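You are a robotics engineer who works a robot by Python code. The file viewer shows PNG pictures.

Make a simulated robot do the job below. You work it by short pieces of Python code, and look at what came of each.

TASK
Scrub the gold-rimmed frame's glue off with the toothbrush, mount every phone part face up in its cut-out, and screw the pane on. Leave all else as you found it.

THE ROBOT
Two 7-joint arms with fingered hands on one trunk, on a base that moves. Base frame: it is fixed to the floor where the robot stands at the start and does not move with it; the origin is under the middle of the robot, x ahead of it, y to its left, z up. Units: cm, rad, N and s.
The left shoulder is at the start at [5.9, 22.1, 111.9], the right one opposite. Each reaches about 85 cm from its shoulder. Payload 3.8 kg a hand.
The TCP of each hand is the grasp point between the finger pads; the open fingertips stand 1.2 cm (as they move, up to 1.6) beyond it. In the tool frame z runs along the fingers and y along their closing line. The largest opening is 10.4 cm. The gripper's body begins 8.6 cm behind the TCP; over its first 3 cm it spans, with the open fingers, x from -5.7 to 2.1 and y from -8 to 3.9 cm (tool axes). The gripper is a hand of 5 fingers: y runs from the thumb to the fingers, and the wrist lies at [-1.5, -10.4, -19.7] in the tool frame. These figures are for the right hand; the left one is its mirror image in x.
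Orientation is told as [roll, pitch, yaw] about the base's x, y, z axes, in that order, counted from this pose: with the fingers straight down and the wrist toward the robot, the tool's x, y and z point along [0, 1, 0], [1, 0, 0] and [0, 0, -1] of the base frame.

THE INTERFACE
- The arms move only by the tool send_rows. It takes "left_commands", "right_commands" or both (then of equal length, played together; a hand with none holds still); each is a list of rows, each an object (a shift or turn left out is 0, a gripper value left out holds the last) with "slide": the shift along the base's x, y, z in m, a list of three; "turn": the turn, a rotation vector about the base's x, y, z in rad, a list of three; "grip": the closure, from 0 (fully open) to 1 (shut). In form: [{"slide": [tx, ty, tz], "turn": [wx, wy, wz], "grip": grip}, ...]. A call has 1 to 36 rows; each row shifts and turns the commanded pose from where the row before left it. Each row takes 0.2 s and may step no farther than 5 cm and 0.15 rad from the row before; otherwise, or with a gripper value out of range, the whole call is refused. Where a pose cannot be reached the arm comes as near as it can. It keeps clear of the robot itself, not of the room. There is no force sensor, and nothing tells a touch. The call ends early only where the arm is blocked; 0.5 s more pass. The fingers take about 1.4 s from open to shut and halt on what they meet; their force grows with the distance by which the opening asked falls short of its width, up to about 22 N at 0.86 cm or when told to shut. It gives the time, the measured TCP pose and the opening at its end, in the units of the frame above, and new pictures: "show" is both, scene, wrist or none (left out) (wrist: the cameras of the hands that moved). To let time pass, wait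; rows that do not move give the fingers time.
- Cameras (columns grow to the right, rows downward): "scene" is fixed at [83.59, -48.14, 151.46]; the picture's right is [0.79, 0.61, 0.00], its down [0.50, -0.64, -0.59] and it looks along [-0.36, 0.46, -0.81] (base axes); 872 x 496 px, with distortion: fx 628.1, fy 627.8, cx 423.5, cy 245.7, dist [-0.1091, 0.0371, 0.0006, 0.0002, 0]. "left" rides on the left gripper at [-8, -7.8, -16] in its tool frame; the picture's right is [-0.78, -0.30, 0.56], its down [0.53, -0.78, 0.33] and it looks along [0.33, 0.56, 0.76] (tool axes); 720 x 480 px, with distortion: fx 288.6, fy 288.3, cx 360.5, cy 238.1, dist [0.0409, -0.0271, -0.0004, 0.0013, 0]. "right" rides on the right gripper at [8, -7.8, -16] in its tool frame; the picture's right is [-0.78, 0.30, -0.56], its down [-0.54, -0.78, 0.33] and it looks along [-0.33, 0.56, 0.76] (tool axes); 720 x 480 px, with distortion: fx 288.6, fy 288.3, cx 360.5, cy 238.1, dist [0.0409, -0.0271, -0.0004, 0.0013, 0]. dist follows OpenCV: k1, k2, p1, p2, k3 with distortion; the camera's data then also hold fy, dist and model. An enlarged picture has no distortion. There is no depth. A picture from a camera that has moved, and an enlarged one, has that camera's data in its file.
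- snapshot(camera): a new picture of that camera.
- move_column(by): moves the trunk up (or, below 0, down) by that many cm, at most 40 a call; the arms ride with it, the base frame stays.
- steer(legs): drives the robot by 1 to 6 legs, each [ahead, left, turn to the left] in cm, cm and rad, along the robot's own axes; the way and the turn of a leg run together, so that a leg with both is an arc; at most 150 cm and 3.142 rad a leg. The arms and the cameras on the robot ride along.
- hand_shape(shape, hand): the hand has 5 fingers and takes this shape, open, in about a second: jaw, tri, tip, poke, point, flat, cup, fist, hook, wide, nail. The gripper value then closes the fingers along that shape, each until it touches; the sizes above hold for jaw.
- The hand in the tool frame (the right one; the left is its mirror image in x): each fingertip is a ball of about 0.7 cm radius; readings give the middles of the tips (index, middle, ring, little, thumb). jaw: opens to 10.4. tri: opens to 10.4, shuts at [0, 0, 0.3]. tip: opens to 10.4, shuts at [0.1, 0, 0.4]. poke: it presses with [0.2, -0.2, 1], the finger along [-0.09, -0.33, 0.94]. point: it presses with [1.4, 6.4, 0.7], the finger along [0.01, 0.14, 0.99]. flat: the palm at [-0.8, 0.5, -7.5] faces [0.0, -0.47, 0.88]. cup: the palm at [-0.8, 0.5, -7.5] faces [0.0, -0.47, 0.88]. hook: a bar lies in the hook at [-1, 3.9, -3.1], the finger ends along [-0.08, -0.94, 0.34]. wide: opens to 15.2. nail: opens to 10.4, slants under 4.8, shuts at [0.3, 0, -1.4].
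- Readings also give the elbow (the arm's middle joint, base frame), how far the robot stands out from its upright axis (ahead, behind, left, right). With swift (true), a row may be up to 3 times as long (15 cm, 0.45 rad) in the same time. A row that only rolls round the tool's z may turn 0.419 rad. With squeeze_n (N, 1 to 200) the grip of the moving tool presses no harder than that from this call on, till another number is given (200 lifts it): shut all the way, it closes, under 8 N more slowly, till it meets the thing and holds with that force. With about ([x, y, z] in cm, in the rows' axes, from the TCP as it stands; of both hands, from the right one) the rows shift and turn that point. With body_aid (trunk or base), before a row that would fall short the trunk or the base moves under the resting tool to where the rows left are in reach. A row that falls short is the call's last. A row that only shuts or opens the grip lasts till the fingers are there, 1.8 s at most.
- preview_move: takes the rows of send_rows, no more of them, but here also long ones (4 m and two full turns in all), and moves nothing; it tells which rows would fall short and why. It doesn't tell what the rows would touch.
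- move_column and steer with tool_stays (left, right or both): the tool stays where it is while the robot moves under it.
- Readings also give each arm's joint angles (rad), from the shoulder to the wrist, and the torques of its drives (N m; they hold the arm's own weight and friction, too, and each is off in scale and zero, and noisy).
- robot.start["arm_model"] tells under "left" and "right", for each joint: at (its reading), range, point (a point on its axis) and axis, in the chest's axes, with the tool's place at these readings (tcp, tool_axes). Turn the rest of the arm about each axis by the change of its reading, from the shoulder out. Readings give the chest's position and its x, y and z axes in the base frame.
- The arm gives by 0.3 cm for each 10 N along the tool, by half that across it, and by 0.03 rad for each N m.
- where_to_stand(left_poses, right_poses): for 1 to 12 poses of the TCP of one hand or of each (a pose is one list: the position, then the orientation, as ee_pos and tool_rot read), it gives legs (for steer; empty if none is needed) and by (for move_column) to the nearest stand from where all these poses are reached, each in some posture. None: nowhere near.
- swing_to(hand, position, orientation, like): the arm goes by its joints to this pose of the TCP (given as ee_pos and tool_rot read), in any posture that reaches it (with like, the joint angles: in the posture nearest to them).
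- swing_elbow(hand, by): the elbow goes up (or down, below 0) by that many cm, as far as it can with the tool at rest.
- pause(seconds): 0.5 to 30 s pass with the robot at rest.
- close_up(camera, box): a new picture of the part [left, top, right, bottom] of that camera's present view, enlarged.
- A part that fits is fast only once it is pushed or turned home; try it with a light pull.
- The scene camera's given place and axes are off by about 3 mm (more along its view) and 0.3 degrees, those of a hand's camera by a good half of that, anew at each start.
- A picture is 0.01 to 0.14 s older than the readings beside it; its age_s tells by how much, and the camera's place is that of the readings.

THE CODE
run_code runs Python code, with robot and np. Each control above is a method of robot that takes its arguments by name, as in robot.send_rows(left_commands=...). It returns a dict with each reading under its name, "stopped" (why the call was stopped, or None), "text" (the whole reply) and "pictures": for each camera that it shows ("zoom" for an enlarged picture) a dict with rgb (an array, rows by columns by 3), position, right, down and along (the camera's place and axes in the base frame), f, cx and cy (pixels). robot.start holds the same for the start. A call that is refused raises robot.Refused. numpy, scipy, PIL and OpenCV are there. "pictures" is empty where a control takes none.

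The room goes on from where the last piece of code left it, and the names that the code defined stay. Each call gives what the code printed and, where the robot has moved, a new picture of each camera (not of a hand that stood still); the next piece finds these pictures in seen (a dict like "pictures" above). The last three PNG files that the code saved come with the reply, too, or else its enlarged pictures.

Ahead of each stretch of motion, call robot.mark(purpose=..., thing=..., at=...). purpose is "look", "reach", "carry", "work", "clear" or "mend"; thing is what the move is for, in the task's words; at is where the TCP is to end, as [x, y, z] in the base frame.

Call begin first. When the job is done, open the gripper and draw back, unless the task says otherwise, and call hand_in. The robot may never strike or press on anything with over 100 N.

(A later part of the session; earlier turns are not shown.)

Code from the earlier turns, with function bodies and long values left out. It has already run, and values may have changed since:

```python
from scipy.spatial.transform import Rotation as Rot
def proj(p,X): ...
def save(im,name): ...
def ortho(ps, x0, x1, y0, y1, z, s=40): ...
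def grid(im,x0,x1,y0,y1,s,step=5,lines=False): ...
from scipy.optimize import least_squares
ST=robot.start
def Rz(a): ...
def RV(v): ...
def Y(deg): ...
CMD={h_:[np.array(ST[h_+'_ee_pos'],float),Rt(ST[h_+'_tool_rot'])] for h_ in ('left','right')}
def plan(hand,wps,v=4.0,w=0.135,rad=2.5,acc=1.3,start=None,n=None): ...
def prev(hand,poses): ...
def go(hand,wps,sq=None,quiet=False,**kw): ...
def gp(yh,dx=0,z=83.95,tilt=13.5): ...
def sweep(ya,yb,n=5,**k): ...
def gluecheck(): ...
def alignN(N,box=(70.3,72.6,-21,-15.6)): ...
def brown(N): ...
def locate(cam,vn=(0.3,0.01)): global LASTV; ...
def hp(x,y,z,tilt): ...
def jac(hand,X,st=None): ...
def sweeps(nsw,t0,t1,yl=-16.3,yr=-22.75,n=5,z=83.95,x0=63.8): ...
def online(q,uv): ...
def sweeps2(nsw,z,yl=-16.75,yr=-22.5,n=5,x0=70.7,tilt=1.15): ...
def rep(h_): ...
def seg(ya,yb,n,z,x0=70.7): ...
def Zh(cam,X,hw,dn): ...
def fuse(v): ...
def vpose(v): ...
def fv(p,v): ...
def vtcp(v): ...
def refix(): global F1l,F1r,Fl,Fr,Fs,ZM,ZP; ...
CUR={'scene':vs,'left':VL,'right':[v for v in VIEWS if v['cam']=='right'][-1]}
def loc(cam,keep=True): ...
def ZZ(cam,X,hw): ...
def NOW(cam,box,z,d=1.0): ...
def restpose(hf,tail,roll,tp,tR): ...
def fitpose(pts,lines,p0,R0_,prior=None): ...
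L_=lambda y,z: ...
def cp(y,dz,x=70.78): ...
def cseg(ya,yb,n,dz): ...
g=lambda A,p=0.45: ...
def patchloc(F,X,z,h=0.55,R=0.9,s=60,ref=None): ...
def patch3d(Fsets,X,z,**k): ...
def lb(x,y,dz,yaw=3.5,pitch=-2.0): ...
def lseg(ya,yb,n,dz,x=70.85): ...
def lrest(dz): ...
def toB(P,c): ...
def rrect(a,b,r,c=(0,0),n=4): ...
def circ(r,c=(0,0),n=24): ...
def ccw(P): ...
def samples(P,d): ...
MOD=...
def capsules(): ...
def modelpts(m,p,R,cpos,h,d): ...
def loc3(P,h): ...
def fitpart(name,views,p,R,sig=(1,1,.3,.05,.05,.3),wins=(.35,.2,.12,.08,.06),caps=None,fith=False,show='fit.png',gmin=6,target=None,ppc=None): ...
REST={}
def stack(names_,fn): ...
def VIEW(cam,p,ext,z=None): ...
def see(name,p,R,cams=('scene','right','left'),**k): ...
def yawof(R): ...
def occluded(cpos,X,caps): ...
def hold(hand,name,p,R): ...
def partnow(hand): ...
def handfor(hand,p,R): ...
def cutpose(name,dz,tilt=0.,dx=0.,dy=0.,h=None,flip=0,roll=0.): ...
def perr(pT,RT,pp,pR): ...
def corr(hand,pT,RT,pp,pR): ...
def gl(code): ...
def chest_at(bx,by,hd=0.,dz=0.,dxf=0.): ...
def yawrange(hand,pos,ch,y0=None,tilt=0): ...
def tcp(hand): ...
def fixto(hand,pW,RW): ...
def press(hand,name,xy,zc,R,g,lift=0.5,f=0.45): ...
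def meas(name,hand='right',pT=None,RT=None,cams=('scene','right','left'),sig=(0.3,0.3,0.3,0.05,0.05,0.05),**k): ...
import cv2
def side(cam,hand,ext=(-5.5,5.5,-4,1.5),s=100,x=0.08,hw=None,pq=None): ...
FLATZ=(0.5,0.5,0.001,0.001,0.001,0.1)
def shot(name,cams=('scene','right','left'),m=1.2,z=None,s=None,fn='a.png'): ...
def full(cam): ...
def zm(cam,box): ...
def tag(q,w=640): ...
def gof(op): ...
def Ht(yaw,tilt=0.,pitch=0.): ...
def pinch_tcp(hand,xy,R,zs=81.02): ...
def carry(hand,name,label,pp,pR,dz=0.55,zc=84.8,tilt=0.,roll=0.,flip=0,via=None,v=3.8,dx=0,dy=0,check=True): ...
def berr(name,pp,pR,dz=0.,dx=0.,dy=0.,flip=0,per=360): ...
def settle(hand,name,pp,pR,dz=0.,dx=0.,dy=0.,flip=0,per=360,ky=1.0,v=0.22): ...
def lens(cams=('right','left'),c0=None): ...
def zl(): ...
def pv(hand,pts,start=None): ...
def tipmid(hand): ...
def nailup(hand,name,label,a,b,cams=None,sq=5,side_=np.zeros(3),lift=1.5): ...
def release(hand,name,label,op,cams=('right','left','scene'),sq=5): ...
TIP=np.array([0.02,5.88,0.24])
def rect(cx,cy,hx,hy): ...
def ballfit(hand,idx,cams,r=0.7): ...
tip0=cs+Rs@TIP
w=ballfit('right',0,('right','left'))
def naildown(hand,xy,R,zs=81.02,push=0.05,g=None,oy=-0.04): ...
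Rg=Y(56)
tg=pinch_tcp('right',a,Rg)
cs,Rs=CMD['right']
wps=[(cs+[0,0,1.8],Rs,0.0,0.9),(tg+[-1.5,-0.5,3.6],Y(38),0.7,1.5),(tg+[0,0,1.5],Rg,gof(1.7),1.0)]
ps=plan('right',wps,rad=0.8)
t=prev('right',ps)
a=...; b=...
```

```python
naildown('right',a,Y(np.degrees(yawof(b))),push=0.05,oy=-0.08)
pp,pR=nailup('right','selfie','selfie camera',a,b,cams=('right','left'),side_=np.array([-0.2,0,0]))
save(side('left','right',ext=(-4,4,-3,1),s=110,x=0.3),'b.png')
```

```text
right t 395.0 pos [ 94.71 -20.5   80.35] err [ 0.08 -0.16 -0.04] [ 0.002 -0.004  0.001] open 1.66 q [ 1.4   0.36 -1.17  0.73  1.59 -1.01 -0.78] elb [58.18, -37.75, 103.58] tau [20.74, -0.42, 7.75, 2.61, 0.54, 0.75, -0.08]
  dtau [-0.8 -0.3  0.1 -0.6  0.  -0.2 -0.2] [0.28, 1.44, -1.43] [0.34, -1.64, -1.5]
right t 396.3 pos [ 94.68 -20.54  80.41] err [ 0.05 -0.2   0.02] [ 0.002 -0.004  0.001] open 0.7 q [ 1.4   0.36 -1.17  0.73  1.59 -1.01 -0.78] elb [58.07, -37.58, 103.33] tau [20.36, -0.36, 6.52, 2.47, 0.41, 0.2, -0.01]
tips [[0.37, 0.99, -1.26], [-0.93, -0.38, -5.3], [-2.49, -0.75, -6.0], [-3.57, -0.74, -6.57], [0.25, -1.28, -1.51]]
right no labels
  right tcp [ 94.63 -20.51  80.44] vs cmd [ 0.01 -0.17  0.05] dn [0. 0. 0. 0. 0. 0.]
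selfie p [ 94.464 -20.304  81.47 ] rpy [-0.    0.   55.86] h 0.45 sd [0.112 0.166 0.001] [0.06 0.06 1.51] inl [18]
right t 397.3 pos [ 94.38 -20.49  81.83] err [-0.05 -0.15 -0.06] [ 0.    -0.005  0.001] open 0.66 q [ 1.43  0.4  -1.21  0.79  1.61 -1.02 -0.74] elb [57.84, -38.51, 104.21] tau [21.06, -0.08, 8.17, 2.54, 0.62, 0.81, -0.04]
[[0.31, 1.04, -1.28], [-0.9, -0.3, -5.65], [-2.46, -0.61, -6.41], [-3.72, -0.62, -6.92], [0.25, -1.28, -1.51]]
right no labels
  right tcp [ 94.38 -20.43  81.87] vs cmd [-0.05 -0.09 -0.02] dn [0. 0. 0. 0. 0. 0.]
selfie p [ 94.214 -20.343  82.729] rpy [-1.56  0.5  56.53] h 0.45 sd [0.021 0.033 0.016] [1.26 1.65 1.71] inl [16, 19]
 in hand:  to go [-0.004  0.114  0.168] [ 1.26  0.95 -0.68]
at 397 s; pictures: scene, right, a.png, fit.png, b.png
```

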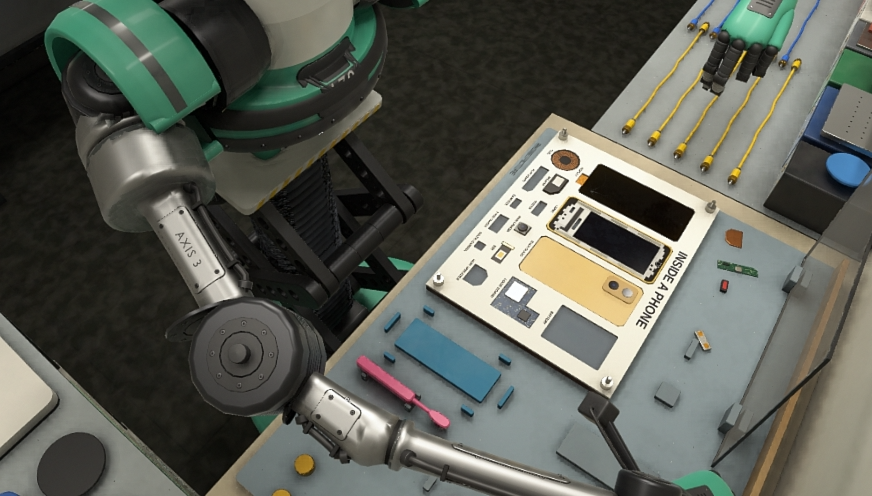

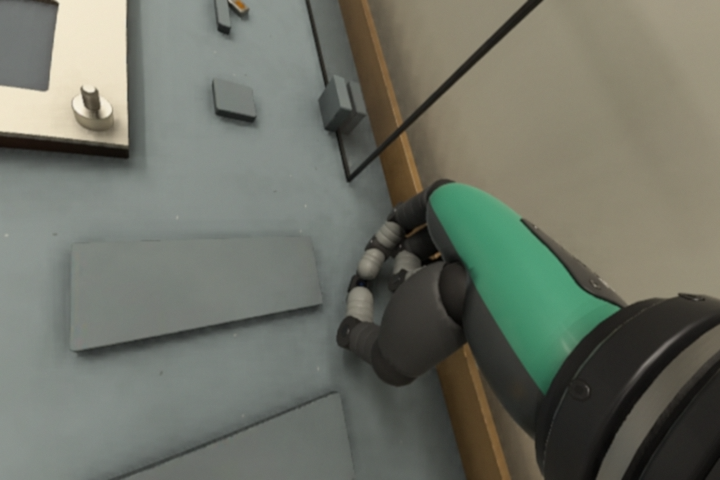

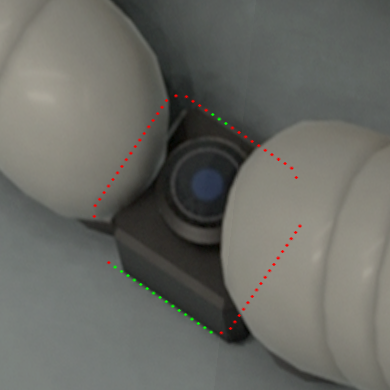

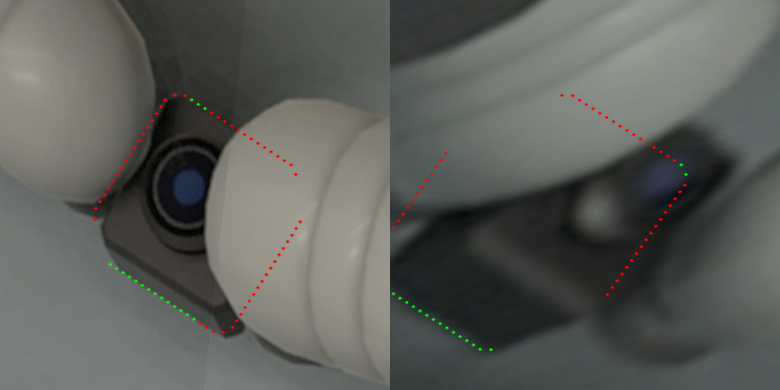

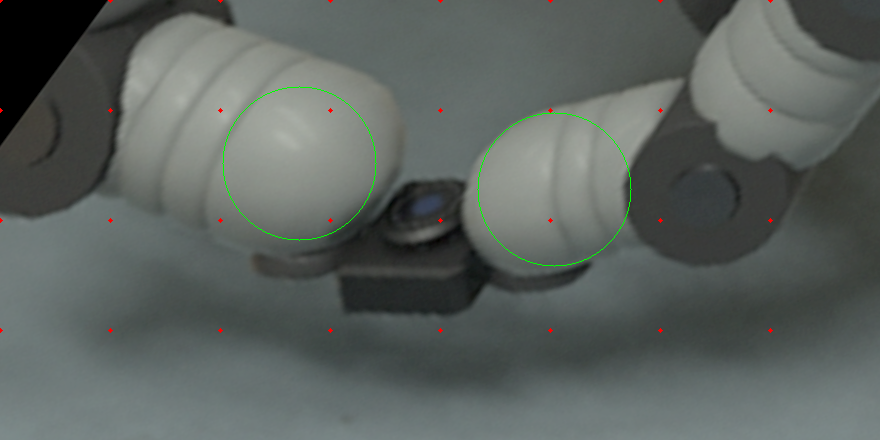

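```python
def circle(r,n=24,c=(0,0)): t=np.linspace(0,2*np.pi,n,endpoint=False); return np.c_[c[0]+r*np.cos(t),c[1]+r*np.sin(t)]
MOD['selfie']['inner']=[(circle(0.115,12),0.24),(circle(0.29),0.24)]
Ri=Rz(np.radians(55))@RV([np.radians(-12),0,0])
pp,pR=see('selfie',np.array([94.2,-20.37,82.78]),Ri,cams=('right','left'),sig=(0.15,0.15,0.15,0.15,0.15,0.05),wins=(0.1,0.08,0.06,0.04),show='a.png')
```

```text
selfie p [ 94.13  -20.397  82.82 ] rpy [-20.81   1.92  55.22] h 0.45 sd [0.013 0.011 0.01 ] [1.54 1.55 1.98] inl [16, 28]
at 397 s; pictures: a.png
```

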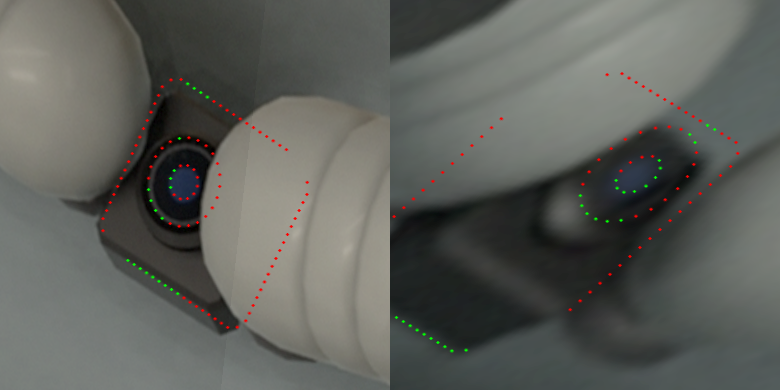

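```python
pp=np.array([94.2,-20.38,82.8]); pR=Rz(np.radians(55))
res=carry('right','selfie','selfie camera',pp,pR,dz=0.6,v=3.8,zc=85.0)
loc('right'); pn,Rn=partnow('right'); print(pn)
def zooms(X,hw=1.3,cams=('right','left'),fn='a.png',gam=0.6):
    qs=[]
    for cam in cams:
        q=ZZ(cam,np.array(X,float),hw); qs.append(q[0] if isinstance(q,list) else q)
    ims=[np.clip(255*(q['rgb'][:482,:720]/255.)**gam,0,255).astype(np.uint8) for q in qs]
    save(np.hstack(ims),fn); return qs
qs=zooms(pn+[0,0,-0.2],1.7)
```

```text
every row is in reach
right t 400.9 pos [57.7  -3.85 82.23] err [-0.17 -0.15 -0.21] [-0.     0.002  0.003] open 0.73 q [ 1.22  0.36 -1.58  2.3   0.43 -1.89  1.7 ] elb [55.62, -37.5, 97.41] tau [11.69, -1.25, 8.62, 3.25, -0.54, -0.05, 0.05]
right 13 labels, mean off [ 0.026 -0.013  0.   ] sd [0.017 0.007 0.   ]
  right tcp [57.72 -3.78 82.28] vs cmd [-0.15 -0.08 -0.16] dn [-0.026 -0.022 -0.033  0.     0.     0.001]
[57.66426769 -3.60815586 83.21440663]
at 401 s; pictures: scene, right, a.png
```

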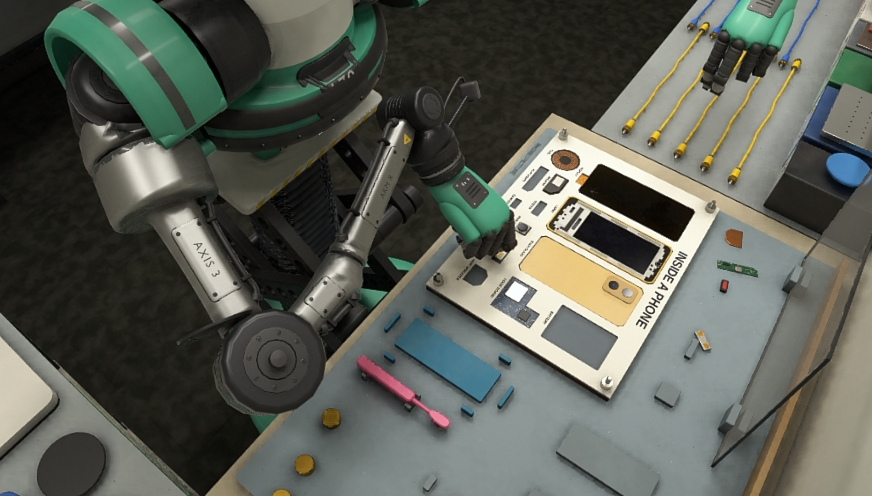

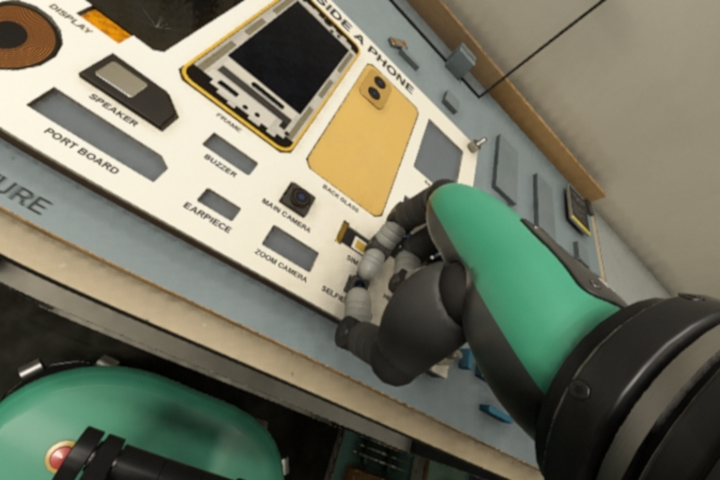

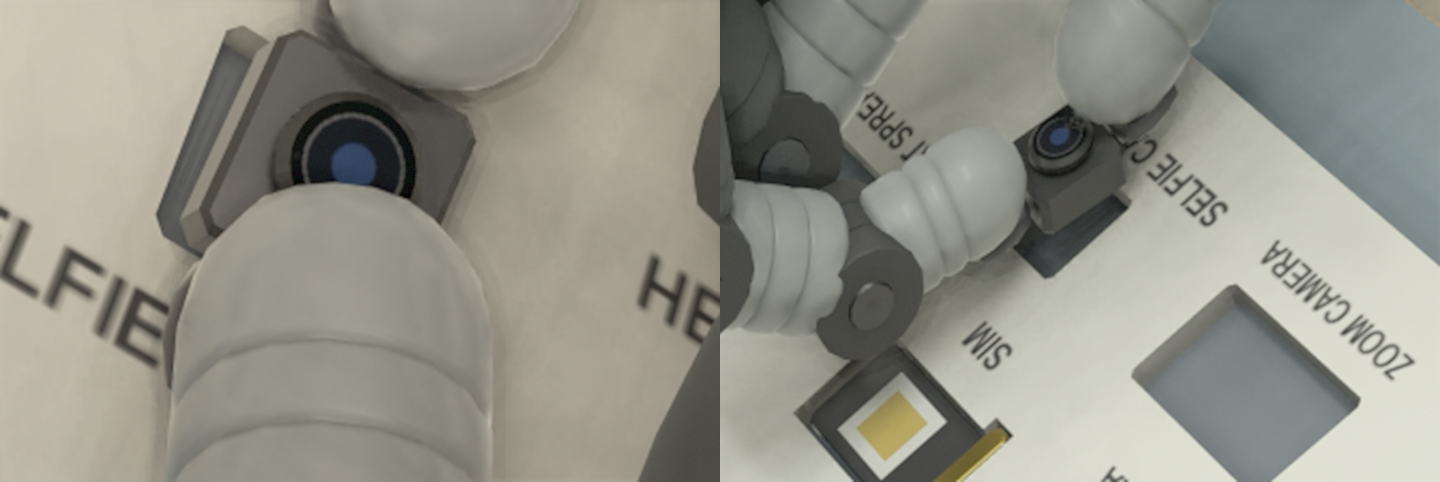

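```python
def manual(obs,p0_,R0_,sig=(0.3,0.3,0.3,0.4,0.4,0.2)):
    def res(x):
        Rr=RV(x[3:])@R0_; out=[]
        for q,m_,uv in obs:
            w=p0_+x[:3]+Rr@np.array(m_,float)
            sc=np.linalg.norm(proj(q,np.array([w+np.array(q['right'])*0.1]))[0]-proj(q,np.array([w]))[0])/0.1
            out+=list((proj(q,np.array([w]))[0]-np.array(uv))/sc/0.02)
        return np.r_[out,x/np.array(sig)]
    s_=least_squares(res,np.zeros(6)); x=s_.x
    print('res',np.round(s_.fun[:-6]*0.02,2))
    Rr=RV(x[3:])@R0_; print(np.round(p0_+x[:3],3),np.round(np.degrees(Rot.from_matrix(Rr).as_euler('xyz')),1))
    return p0_+x[:3],Rr
def overlay(name,qs,p_,R_,fn='b.png'):
    ims=[]
    for q in qs:
        im=np.clip(255*(q['rgb'][:482,:720]/255.)**0.6,0,255).astype(np.uint8).copy()
        P=MOD[name]['poly']
        for z_,col in ((0,(0,255,0)),(-MOD[name]['H'],(255,255,0))):
            u=proj(q,p_+np.c_[P,np.full(len(P),z_)]@R_.T); cv2.polylines(im,[np.round(u).astype(np.int32)],True,col,1)
        for I,z_ in MOD[name]['inner']:
            u=proj(q,p_+np.c_[I,np.full(len(I),z_)]@R_.T); cv2.polylines(im,[np.round(u).astype(np.int32)],True,(0,255,255),1)
        ims.append(im)
    save(np.hstack(ims),fn)
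qr,ql=qs
obs=[(qr,(0,0,0.24),(354,164)),(ql,(0,0,0.24),(338,135)),(qr,(-0.52,0.6,-0.43),(181,213)),(qr,(0.52,0.6,-0.43),(258,50)),(qr,(0.57,0.5,-0.03),(301,30)),(qr,(0.57,-0.5,-0.03),(468,113)),(ql,(0.52,0.6,-0.43),(338,233)),(ql,(-0.52,0.6,-0.43),(405,178))]
pp,pR=manual(obs,pn,Rn); overlay('selfie',qs,pp,pR); berr('selfie',pp,pR)
```

```text
res [ 0.01 -0.02 -0.02 -0.01 -0.01  0.05 -0.01 -0.02 -0.02  0.   -0.02  0.02
 -0.06 -0.    0.02  0.01]
[57.503 -3.437 83.257] [-13.5  -7.4   1.9]
  bottom to go [ 0.199 -0.076 -0.523] yaw -0.29
at 401 s; pictures: b.png
```

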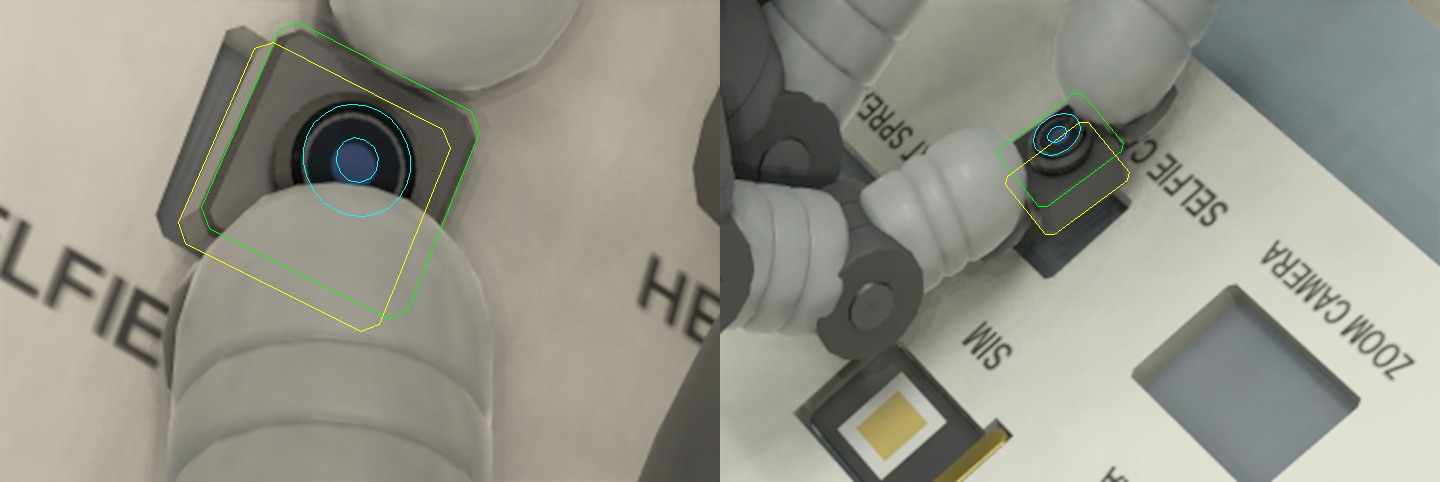

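```python
hold('right','selfie',pp,pR)
settle('right','selfie',pp,pR,dz=0.02,ky=0,dx=-0.01,dy=0.01)
loc('right'); pn,Rn=partnow('right'); berr('selfie',pn,Rn)
qs=zooms(pn+[0,0,-0.2],1.7); overlay('selfie',qs,pn,Rn)
```

```text
bottom to go [ 0.188 -0.066 -0.503] yaw -0.29
right t 401.9 pos [57.9  -3.82 81.77] err [-0.16 -0.05 -0.17] [-0.     0.002  0.003] open 0.66 q [ 1.21  0.37 -1.59  2.29  0.42 -1.88  1.7 ] elb [55.49, -37.37, 97.49] tau [11.39, -1.34, 8.4, 3.04, -0.53, 0.14, 0.05]
right 12 labels, mean off [ 0.006 -0.083  0.   ] sd [0.015 0.011 0.   ]
  right tcp [57.93 -3.74 81.82] vs cmd [-0.13  0.02 -0.12] dn [-0.035 -0.044 -0.045  0.001 -0.     0.   ]
  bottom to go [-0.006 -0.116 -0.063] yaw -0.34
at 402 s; pictures: scene, right, a.png, b.png
```

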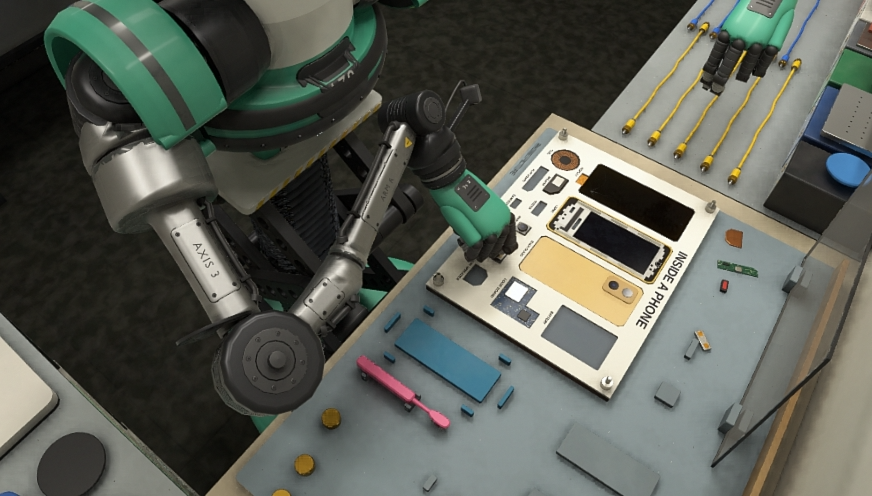

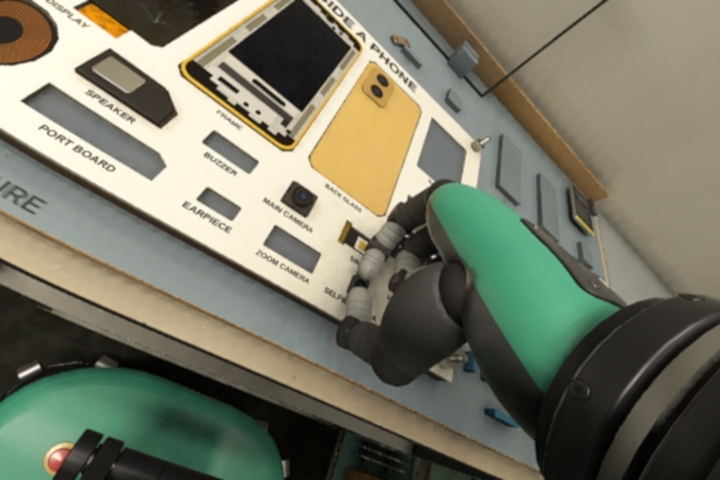

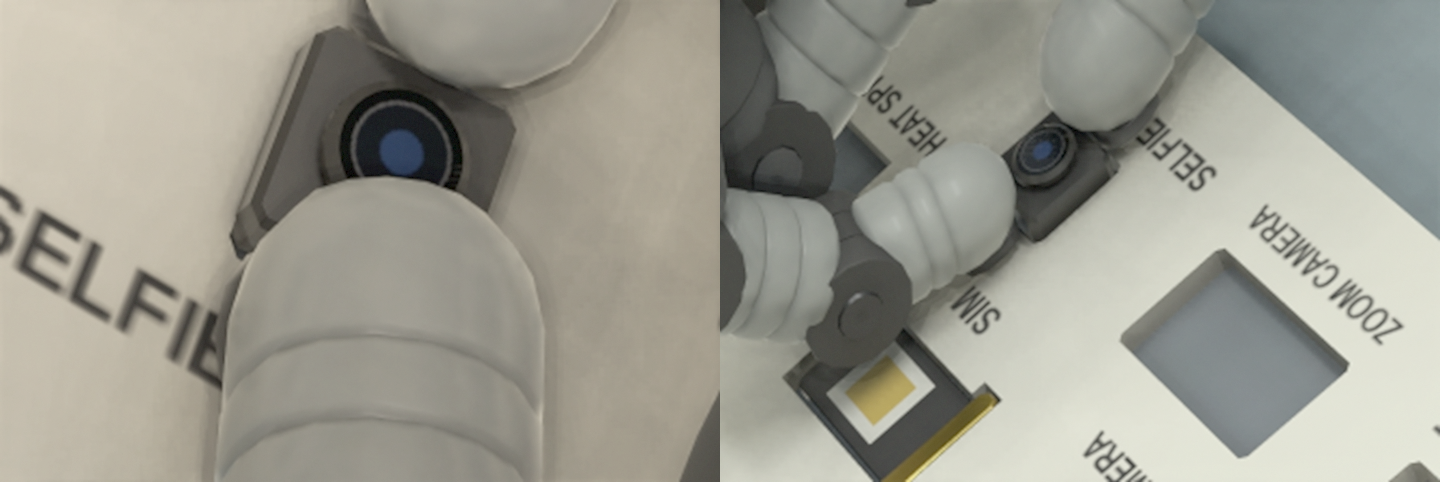

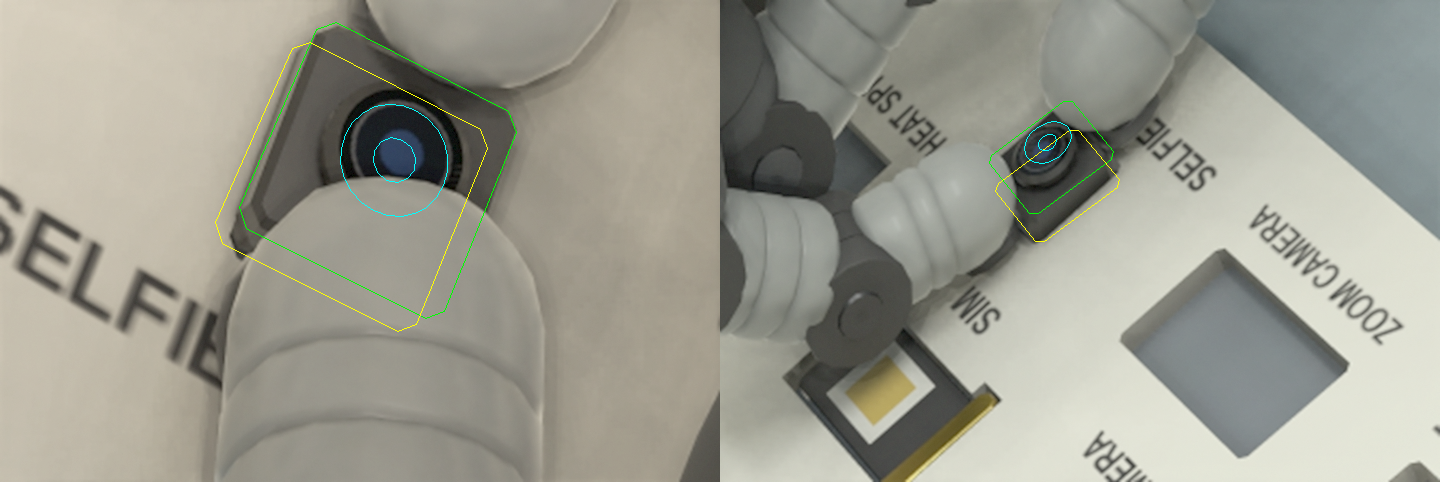

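```python
cs,Rs=CMD['right']
go('right',[(cs+[0,-0.08,-0.16],Rs,None,0.15)])
release('right','selfie','selfie camera',1.35,cams=('right','left'))
pS,RS=cutpose('selfie',-0.3,0)
qs=zooms(pS,1.7,fn='c.png'); overlay('selfie',qs,pS,RS)
```

```text
right t 402.4 pos [58.08 -3.88 81.7 ] err [ 0.02 -0.03 -0.08] [-0.     0.002  0.003] open 0.66 q [ 1.21  0.37 -1.59  2.3   0.42 -1.87  1.7 ] elb [55.64, -37.41, 97.69] tau [11.99, -0.96, 8.79, 2.88, -0.7, -0.25, -0.01]
right t 403.7 pos [57.98 -3.92 81.73] err [-0.08 -0.07 -0.05] [-0.     0.002  0.003] open 1.4 q [ 1.21  0.37 -1.59  2.3   0.42 -1.87  1.7 ] elb [55.64, -37.41, 97.69] tau [11.87, -1.52, 8.57, 3.18, -0.49, -0.14, 0.0]
tips [[0.32, 1.51, -1.34], [-0.85, -0.27, -5.06], [-2.45, -0.84, -5.72], [-3.67, -0.68, -6.53], [0.3, -1.48, -1.5]]
right 12 labels, mean off [0.127 0.016 0.   ] sd [0.055 0.029 0.   ]
  right tcp [58.01 -3.82 81.78] vs cmd [-0.05  0.02  0.  ] dn [-0.048 -0.015 -0.002  0.     0.     0.   ]
at 404 s; pictures: scene, right, a.png, c.png, b.png
```

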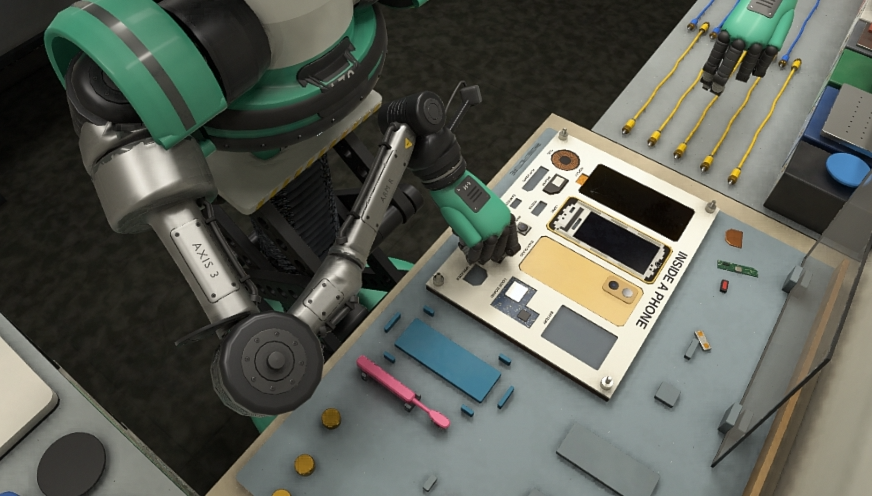

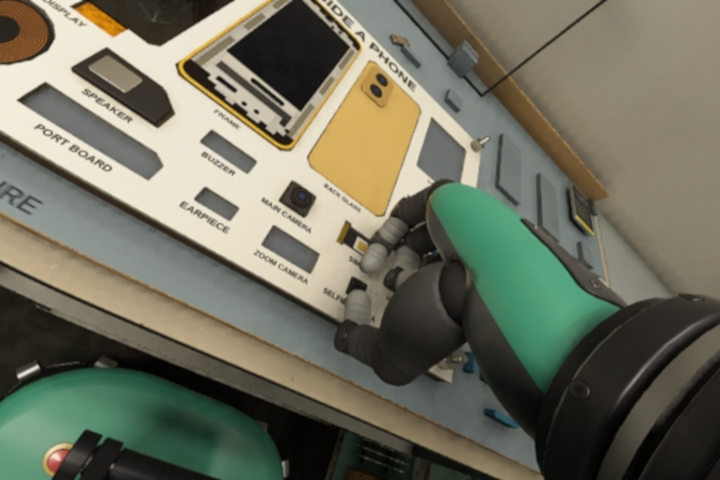

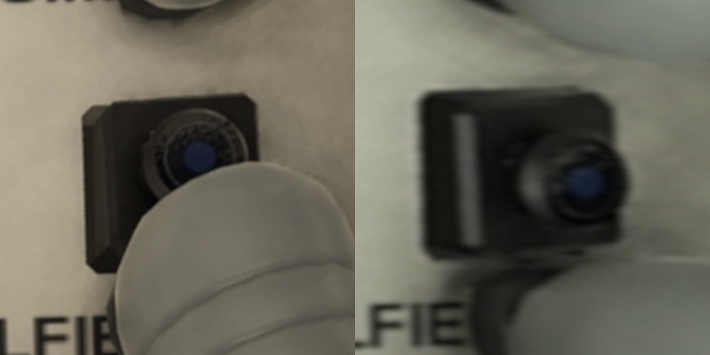

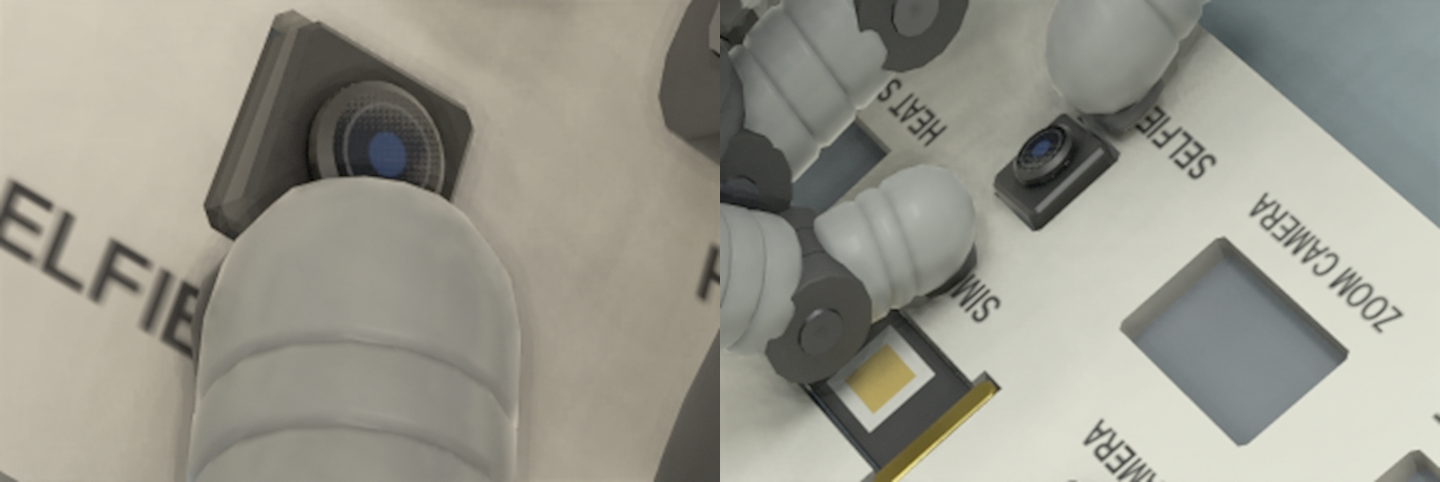

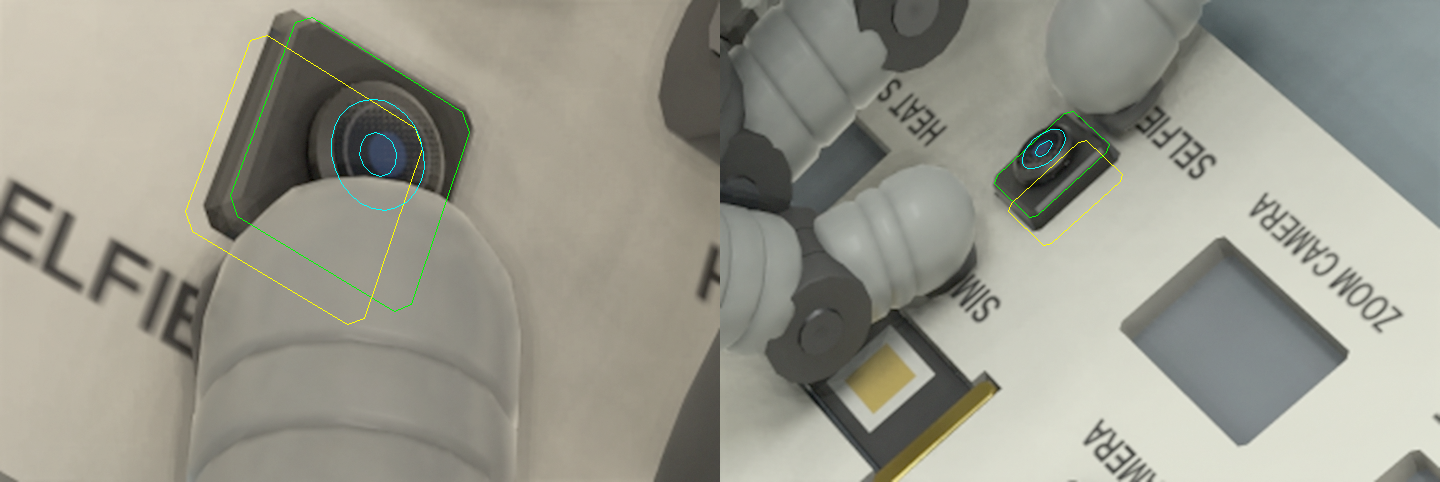

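```python
Rg=Ht(4,0,0)
tg=np.array([98.6,-43.4,84.0])-Rg@TIP
cs,Rs=CMD['right']
wps=[(cs+[0.8,-0.6,4.3],Rs,None,2.0),(np.array([80,-30,87.]),Y(4),0.15,4.7),(tg+[-2,1.5,1.4],Rg,0.0,3.5),(tg,Rg,0.0,1.2)]
ps=plan('right',wps); t=prev('right',ps); print(len(ps),t,tg)
if 'every' in t:
    robot.mark(purpose='reach',thing='zoom camera',at=[float(tg[0]+0.5),float(tg[1]),82.5])
    go('right',wps,sq=200)
    print(ST['right_fingertips'])
    pt,Qt=loc('right'); print(pt-tg)
    bx=(88,103,-47,-33)
    out=[grid(ortho(NOW(c_,bx,81.62),*bx,81.62,s=48),*bx,48,step=1) for c_ in ('right','left')]
    save(np.hstack(out),'a.png')
    MOD['zoom']['H']=MOD['zoom']['h']=0.6
    a,b=see('zoom',np.array([99.3,-43.5,81.62]),Rz(np.radians(-77)),cams=('right','left'),sig=(0.5,0.5,0.05,0.001,0.001,0.1),wins=(0.3,0.2,0.12,0.08,0.06))
```

```text
20 every row is in reach [ 92.73571851 -43.83011935  84.24      ]
right t 408.1 pos [ 92.88 -43.92  84.09] err [ 0.14 -0.09 -0.15] [ 0.001  0.    -0.008] open 9.29 q [ 1.38  0.93 -1.23  1.2   1.22 -0.9   0.23] elb [50.03, -51.57, 105.62] tau [17.62, 1.93, 10.69, 2.16, -0.01, 1.16, 0.04]
[[0.01, 5.72, 0.22], [-0.92, -0.32, -4.7], [-2.43, -0.72, -5.46], [-3.72, -0.82, -6.15], [0.03, -5.91, 0.18]]
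right no labels
  right tcp [ 92.82 -43.92  84.08] vs cmd [ 0.09 -0.09 -0.16] dn [0. 0. 0. 0. 0. 0.]
[ 0.08611193 -0.09026446 -0.16029601]
zoom p [ 99.223 -43.488  81.632] rpy [ 0.000e+00 -2.000e-02 -7.371e+01] h 0.60 sd [0.007 0.006 0.006] [0.06 0.06 0.3 ] inl [43, 18, 15, 58]
at 420 s; pictures: scene, right, a.png, fit.png
```

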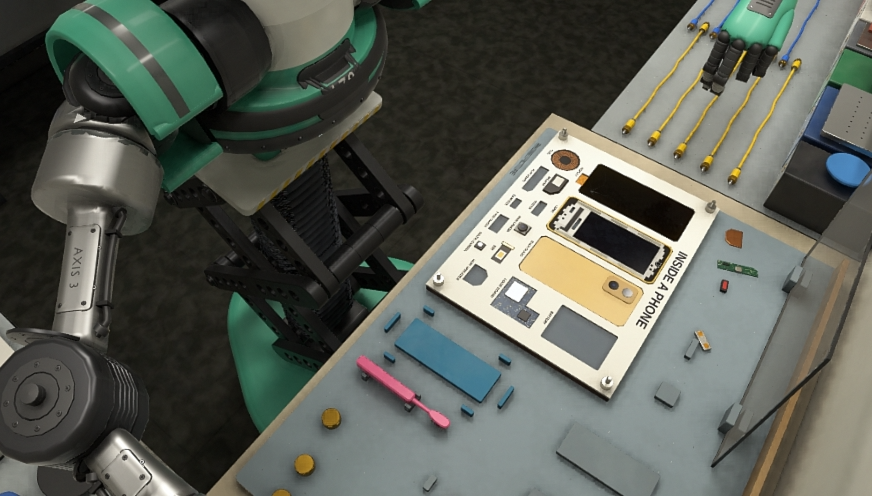

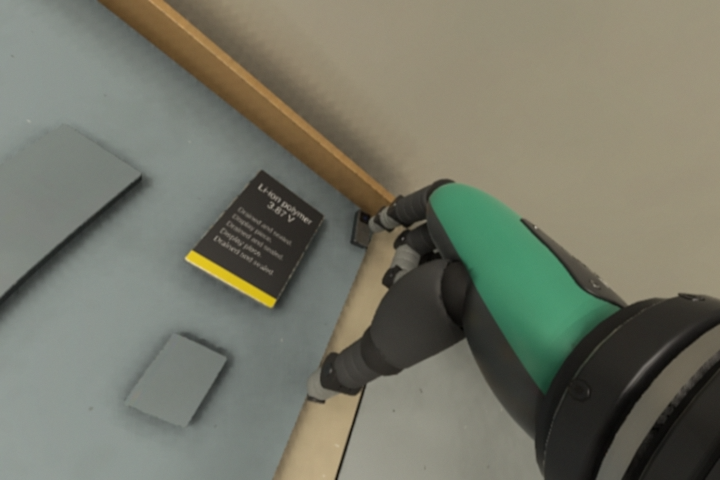

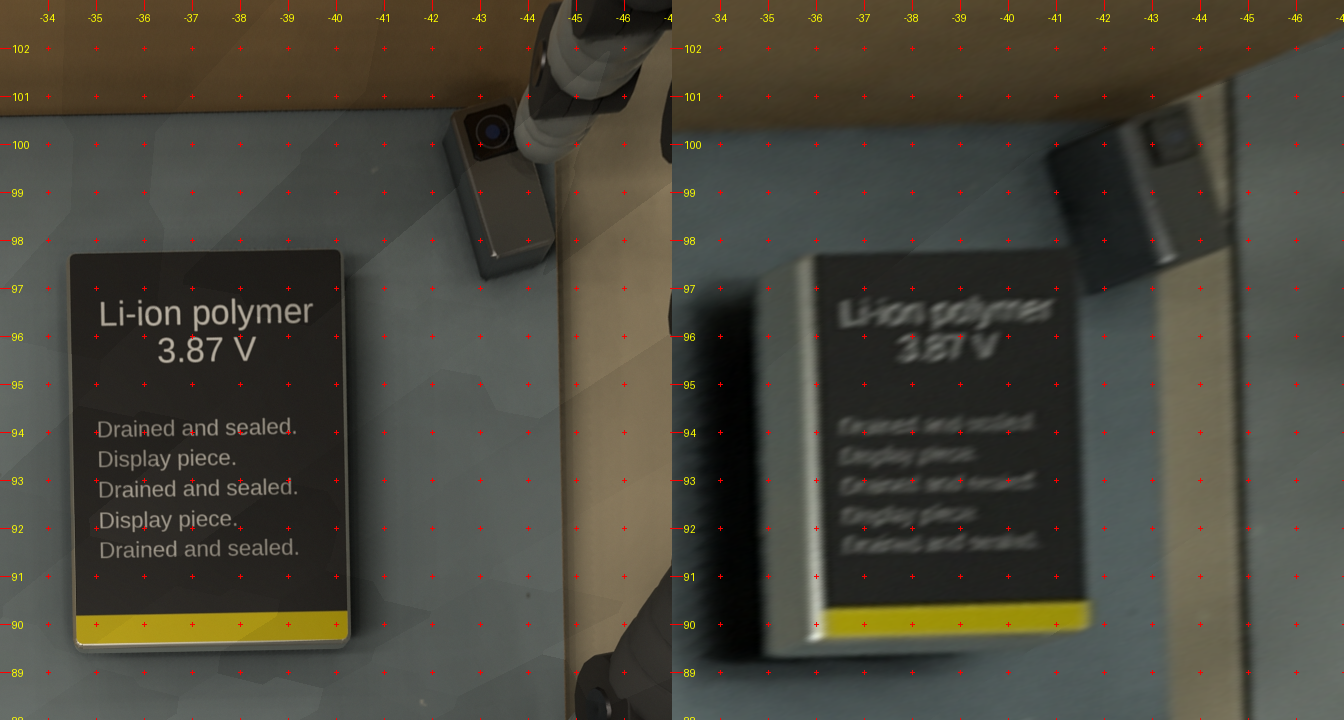

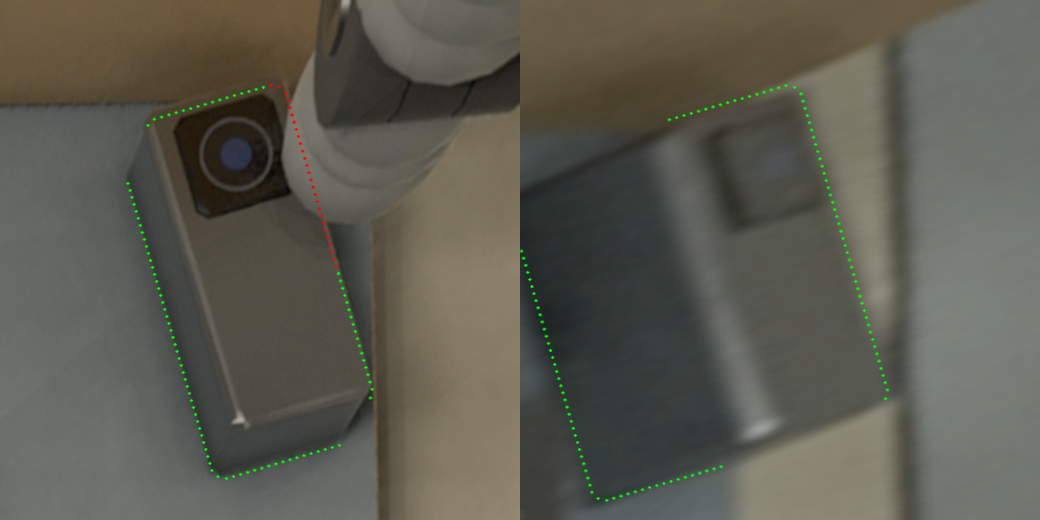

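```python
r_=robot.snapshot(camera='right'); 
bp_,bR_=see('battery',np.array([93.55,-37.55,82.15]),Rz(np.radians(1.2)),cams=('right','left'),sig=(0.5,0.5,0.1,0.001,0.001,0.1),wins=(0.3,0.2,0.12,0.08,0.06),show='c.png')
REST['battery']=(bp_,bR_)
TIP=np.array([0.0,5.8,0.24])
cpt=a+b@np.array([0,-0.3,0])
tg=np.array([cpt[0],cpt[1],81.62+0.68-0.12])-Rg@TIP
c_,R_=fixto('right',tg,Rg)
robot.mark(purpose='work',thing='zoom camera',at=[float(tg[0]-5.2),float(tg[1]+0.9),float(tg[2])])
t0=np.array(ST['right_joint torques'])
go('right',[(c_+[0,0,0.6],R_,None,0.8),(c_,R_,None,0.3)],rad=0.3)
print(np.round(np.array(ST['right_joint torques'])-t0,1),ST['right_fingertips'][0]); loc('right')
print(ballfit('right',0,('right','left')))
```

```text
battery p [ 93.616 -37.376  82.144] rpy [-0.01  0.07  1.12] h 0.45 sd [0.004 0.004 0.003] [0.04 0.05 0.08] inl [10, 10, 8, 13, 0, 6, 0, 15, 0, 6, 1, 0, 7, 21, 66]
right t 427.9 pos [ 93.   -44.08  82.48] err [-0.06 -0.19 -0.1 ] [ 0.001 -0.001 -0.005] open 9.29 q [ 1.36  0.91 -1.23  1.17  1.22 -0.86  0.21] elb [50.17, -51.1, 105.08] tau [16.44, 1.7, 9.6, 2.25, 0.09, 0.89, 0.05]
[-1.2 -0.2 -1.1  0.1  0.1 -0.3  0. ] [0.01, 5.87, 0.19]
right no labels
  right tcp [ 92.9  -44.1   82.46] vs cmd [-0.16 -0.22 -0.12] dn [0. 0. 0. 0. 0. 0.]
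[ 98.75942168 -43.6753362   82.28258769]
at 429 s; pictures: scene, right, c.png, a.png
```

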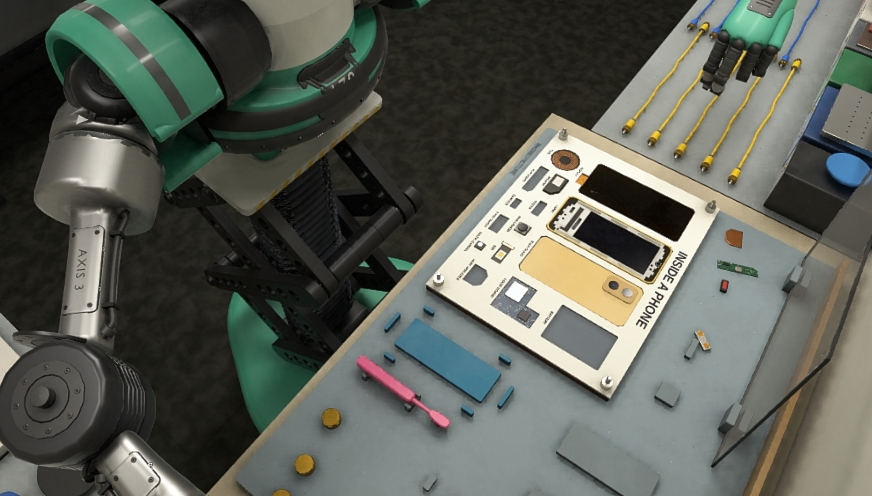

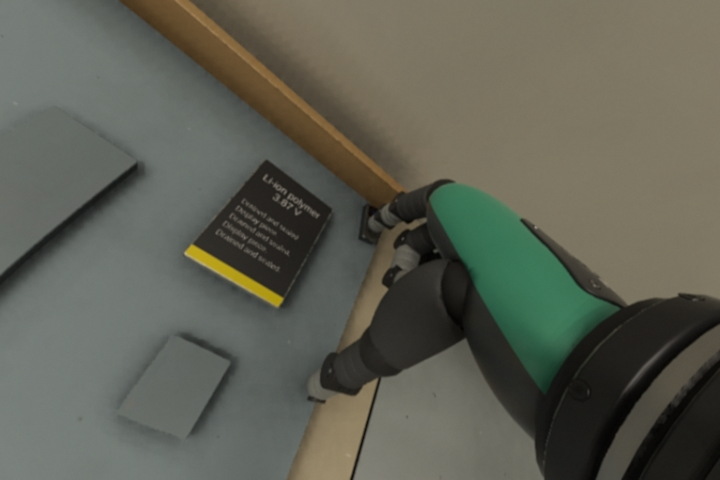

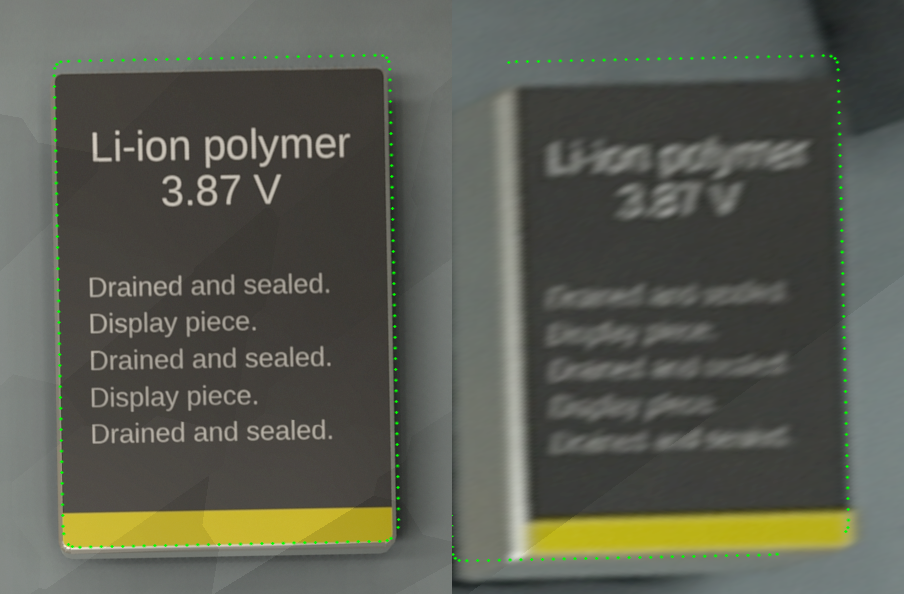

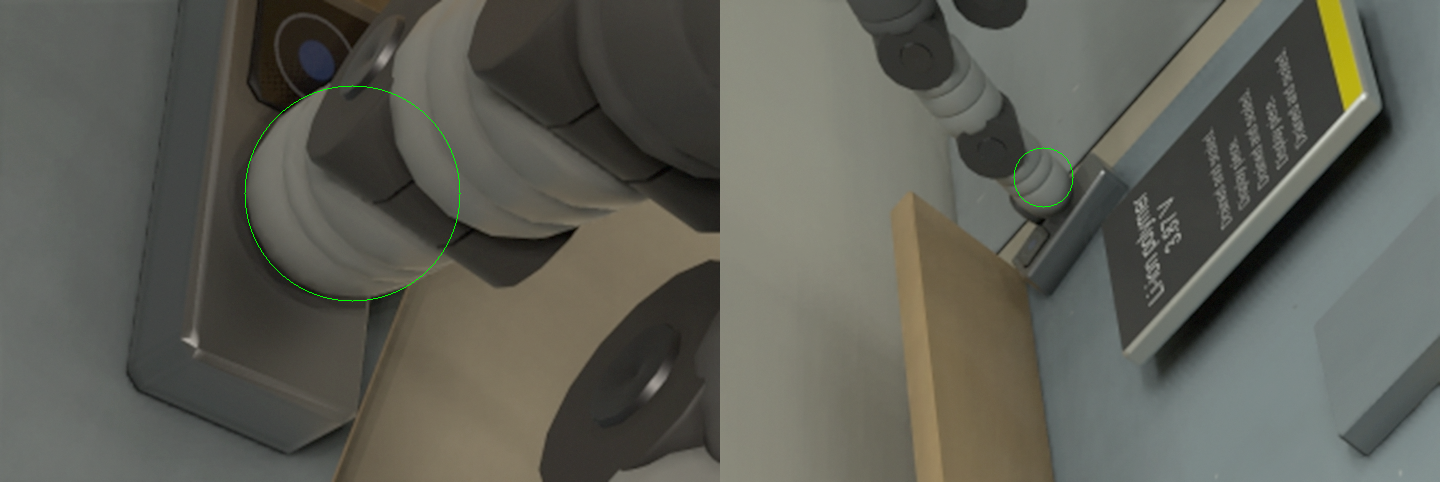

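```python
cs,Rs=CMD['right']
tip0=cs+Rs@TIP
wps=[]
for f_ in (0.1,0.25,0.5,0.75,1.0):
    Rk=Rz(np.radians(-3*f_))@Rs
    wps.append((tip0+f_*np.array([-5.3,0.7,0.0])+[0,0,-0.06]-Rk@TIP,Rk,None,0.75))
go('right',wps,rad=0.3)
loc('right'); pt,Qt=vtcp(CUR['right']); w=pt+Qt@np.array(ST['right_fingertips'][0]); print(w)
a,b=see('zoom',np.array([w[0]+0.4,w[1]+0.15,81.62]),Rz(np.radians(-77)),cams=('right',),sig=FLATZ,wins=(0.4,0.25,0.15,0.1,0.06),show='b.png')
```

```text
right t 433.0 pos [ 87.83 -43.04  82.66] err [ 0.08 -0.16  0.14] [ 0.002 -0.003  0.002] open 9.29 q [ 1.3   1.09 -1.23  1.5   1.1  -0.89  0.46] elb [45.81, -54.42, 105.55] tau [15.29, 1.67, 11.5, 1.55, -0.02, 1.02, -0.05]
right no labels
  right tcp [ 87.74 -43.01  82.64] vs cmd [-0.01 -0.13  0.12] dn [0. 0. 0. 0. 0. 0.]
[ 93.54896182 -42.92241516  82.48223076]
zoom p [ 93.949 -42.772  81.62 ] rpy [  0.   0. -77.] h 0.60 sd [0.5   0.5   0.001] [0.06 0.06 5.73] inl [0, 0, 0]
at 434 s; pictures: scene, right, b.png
```

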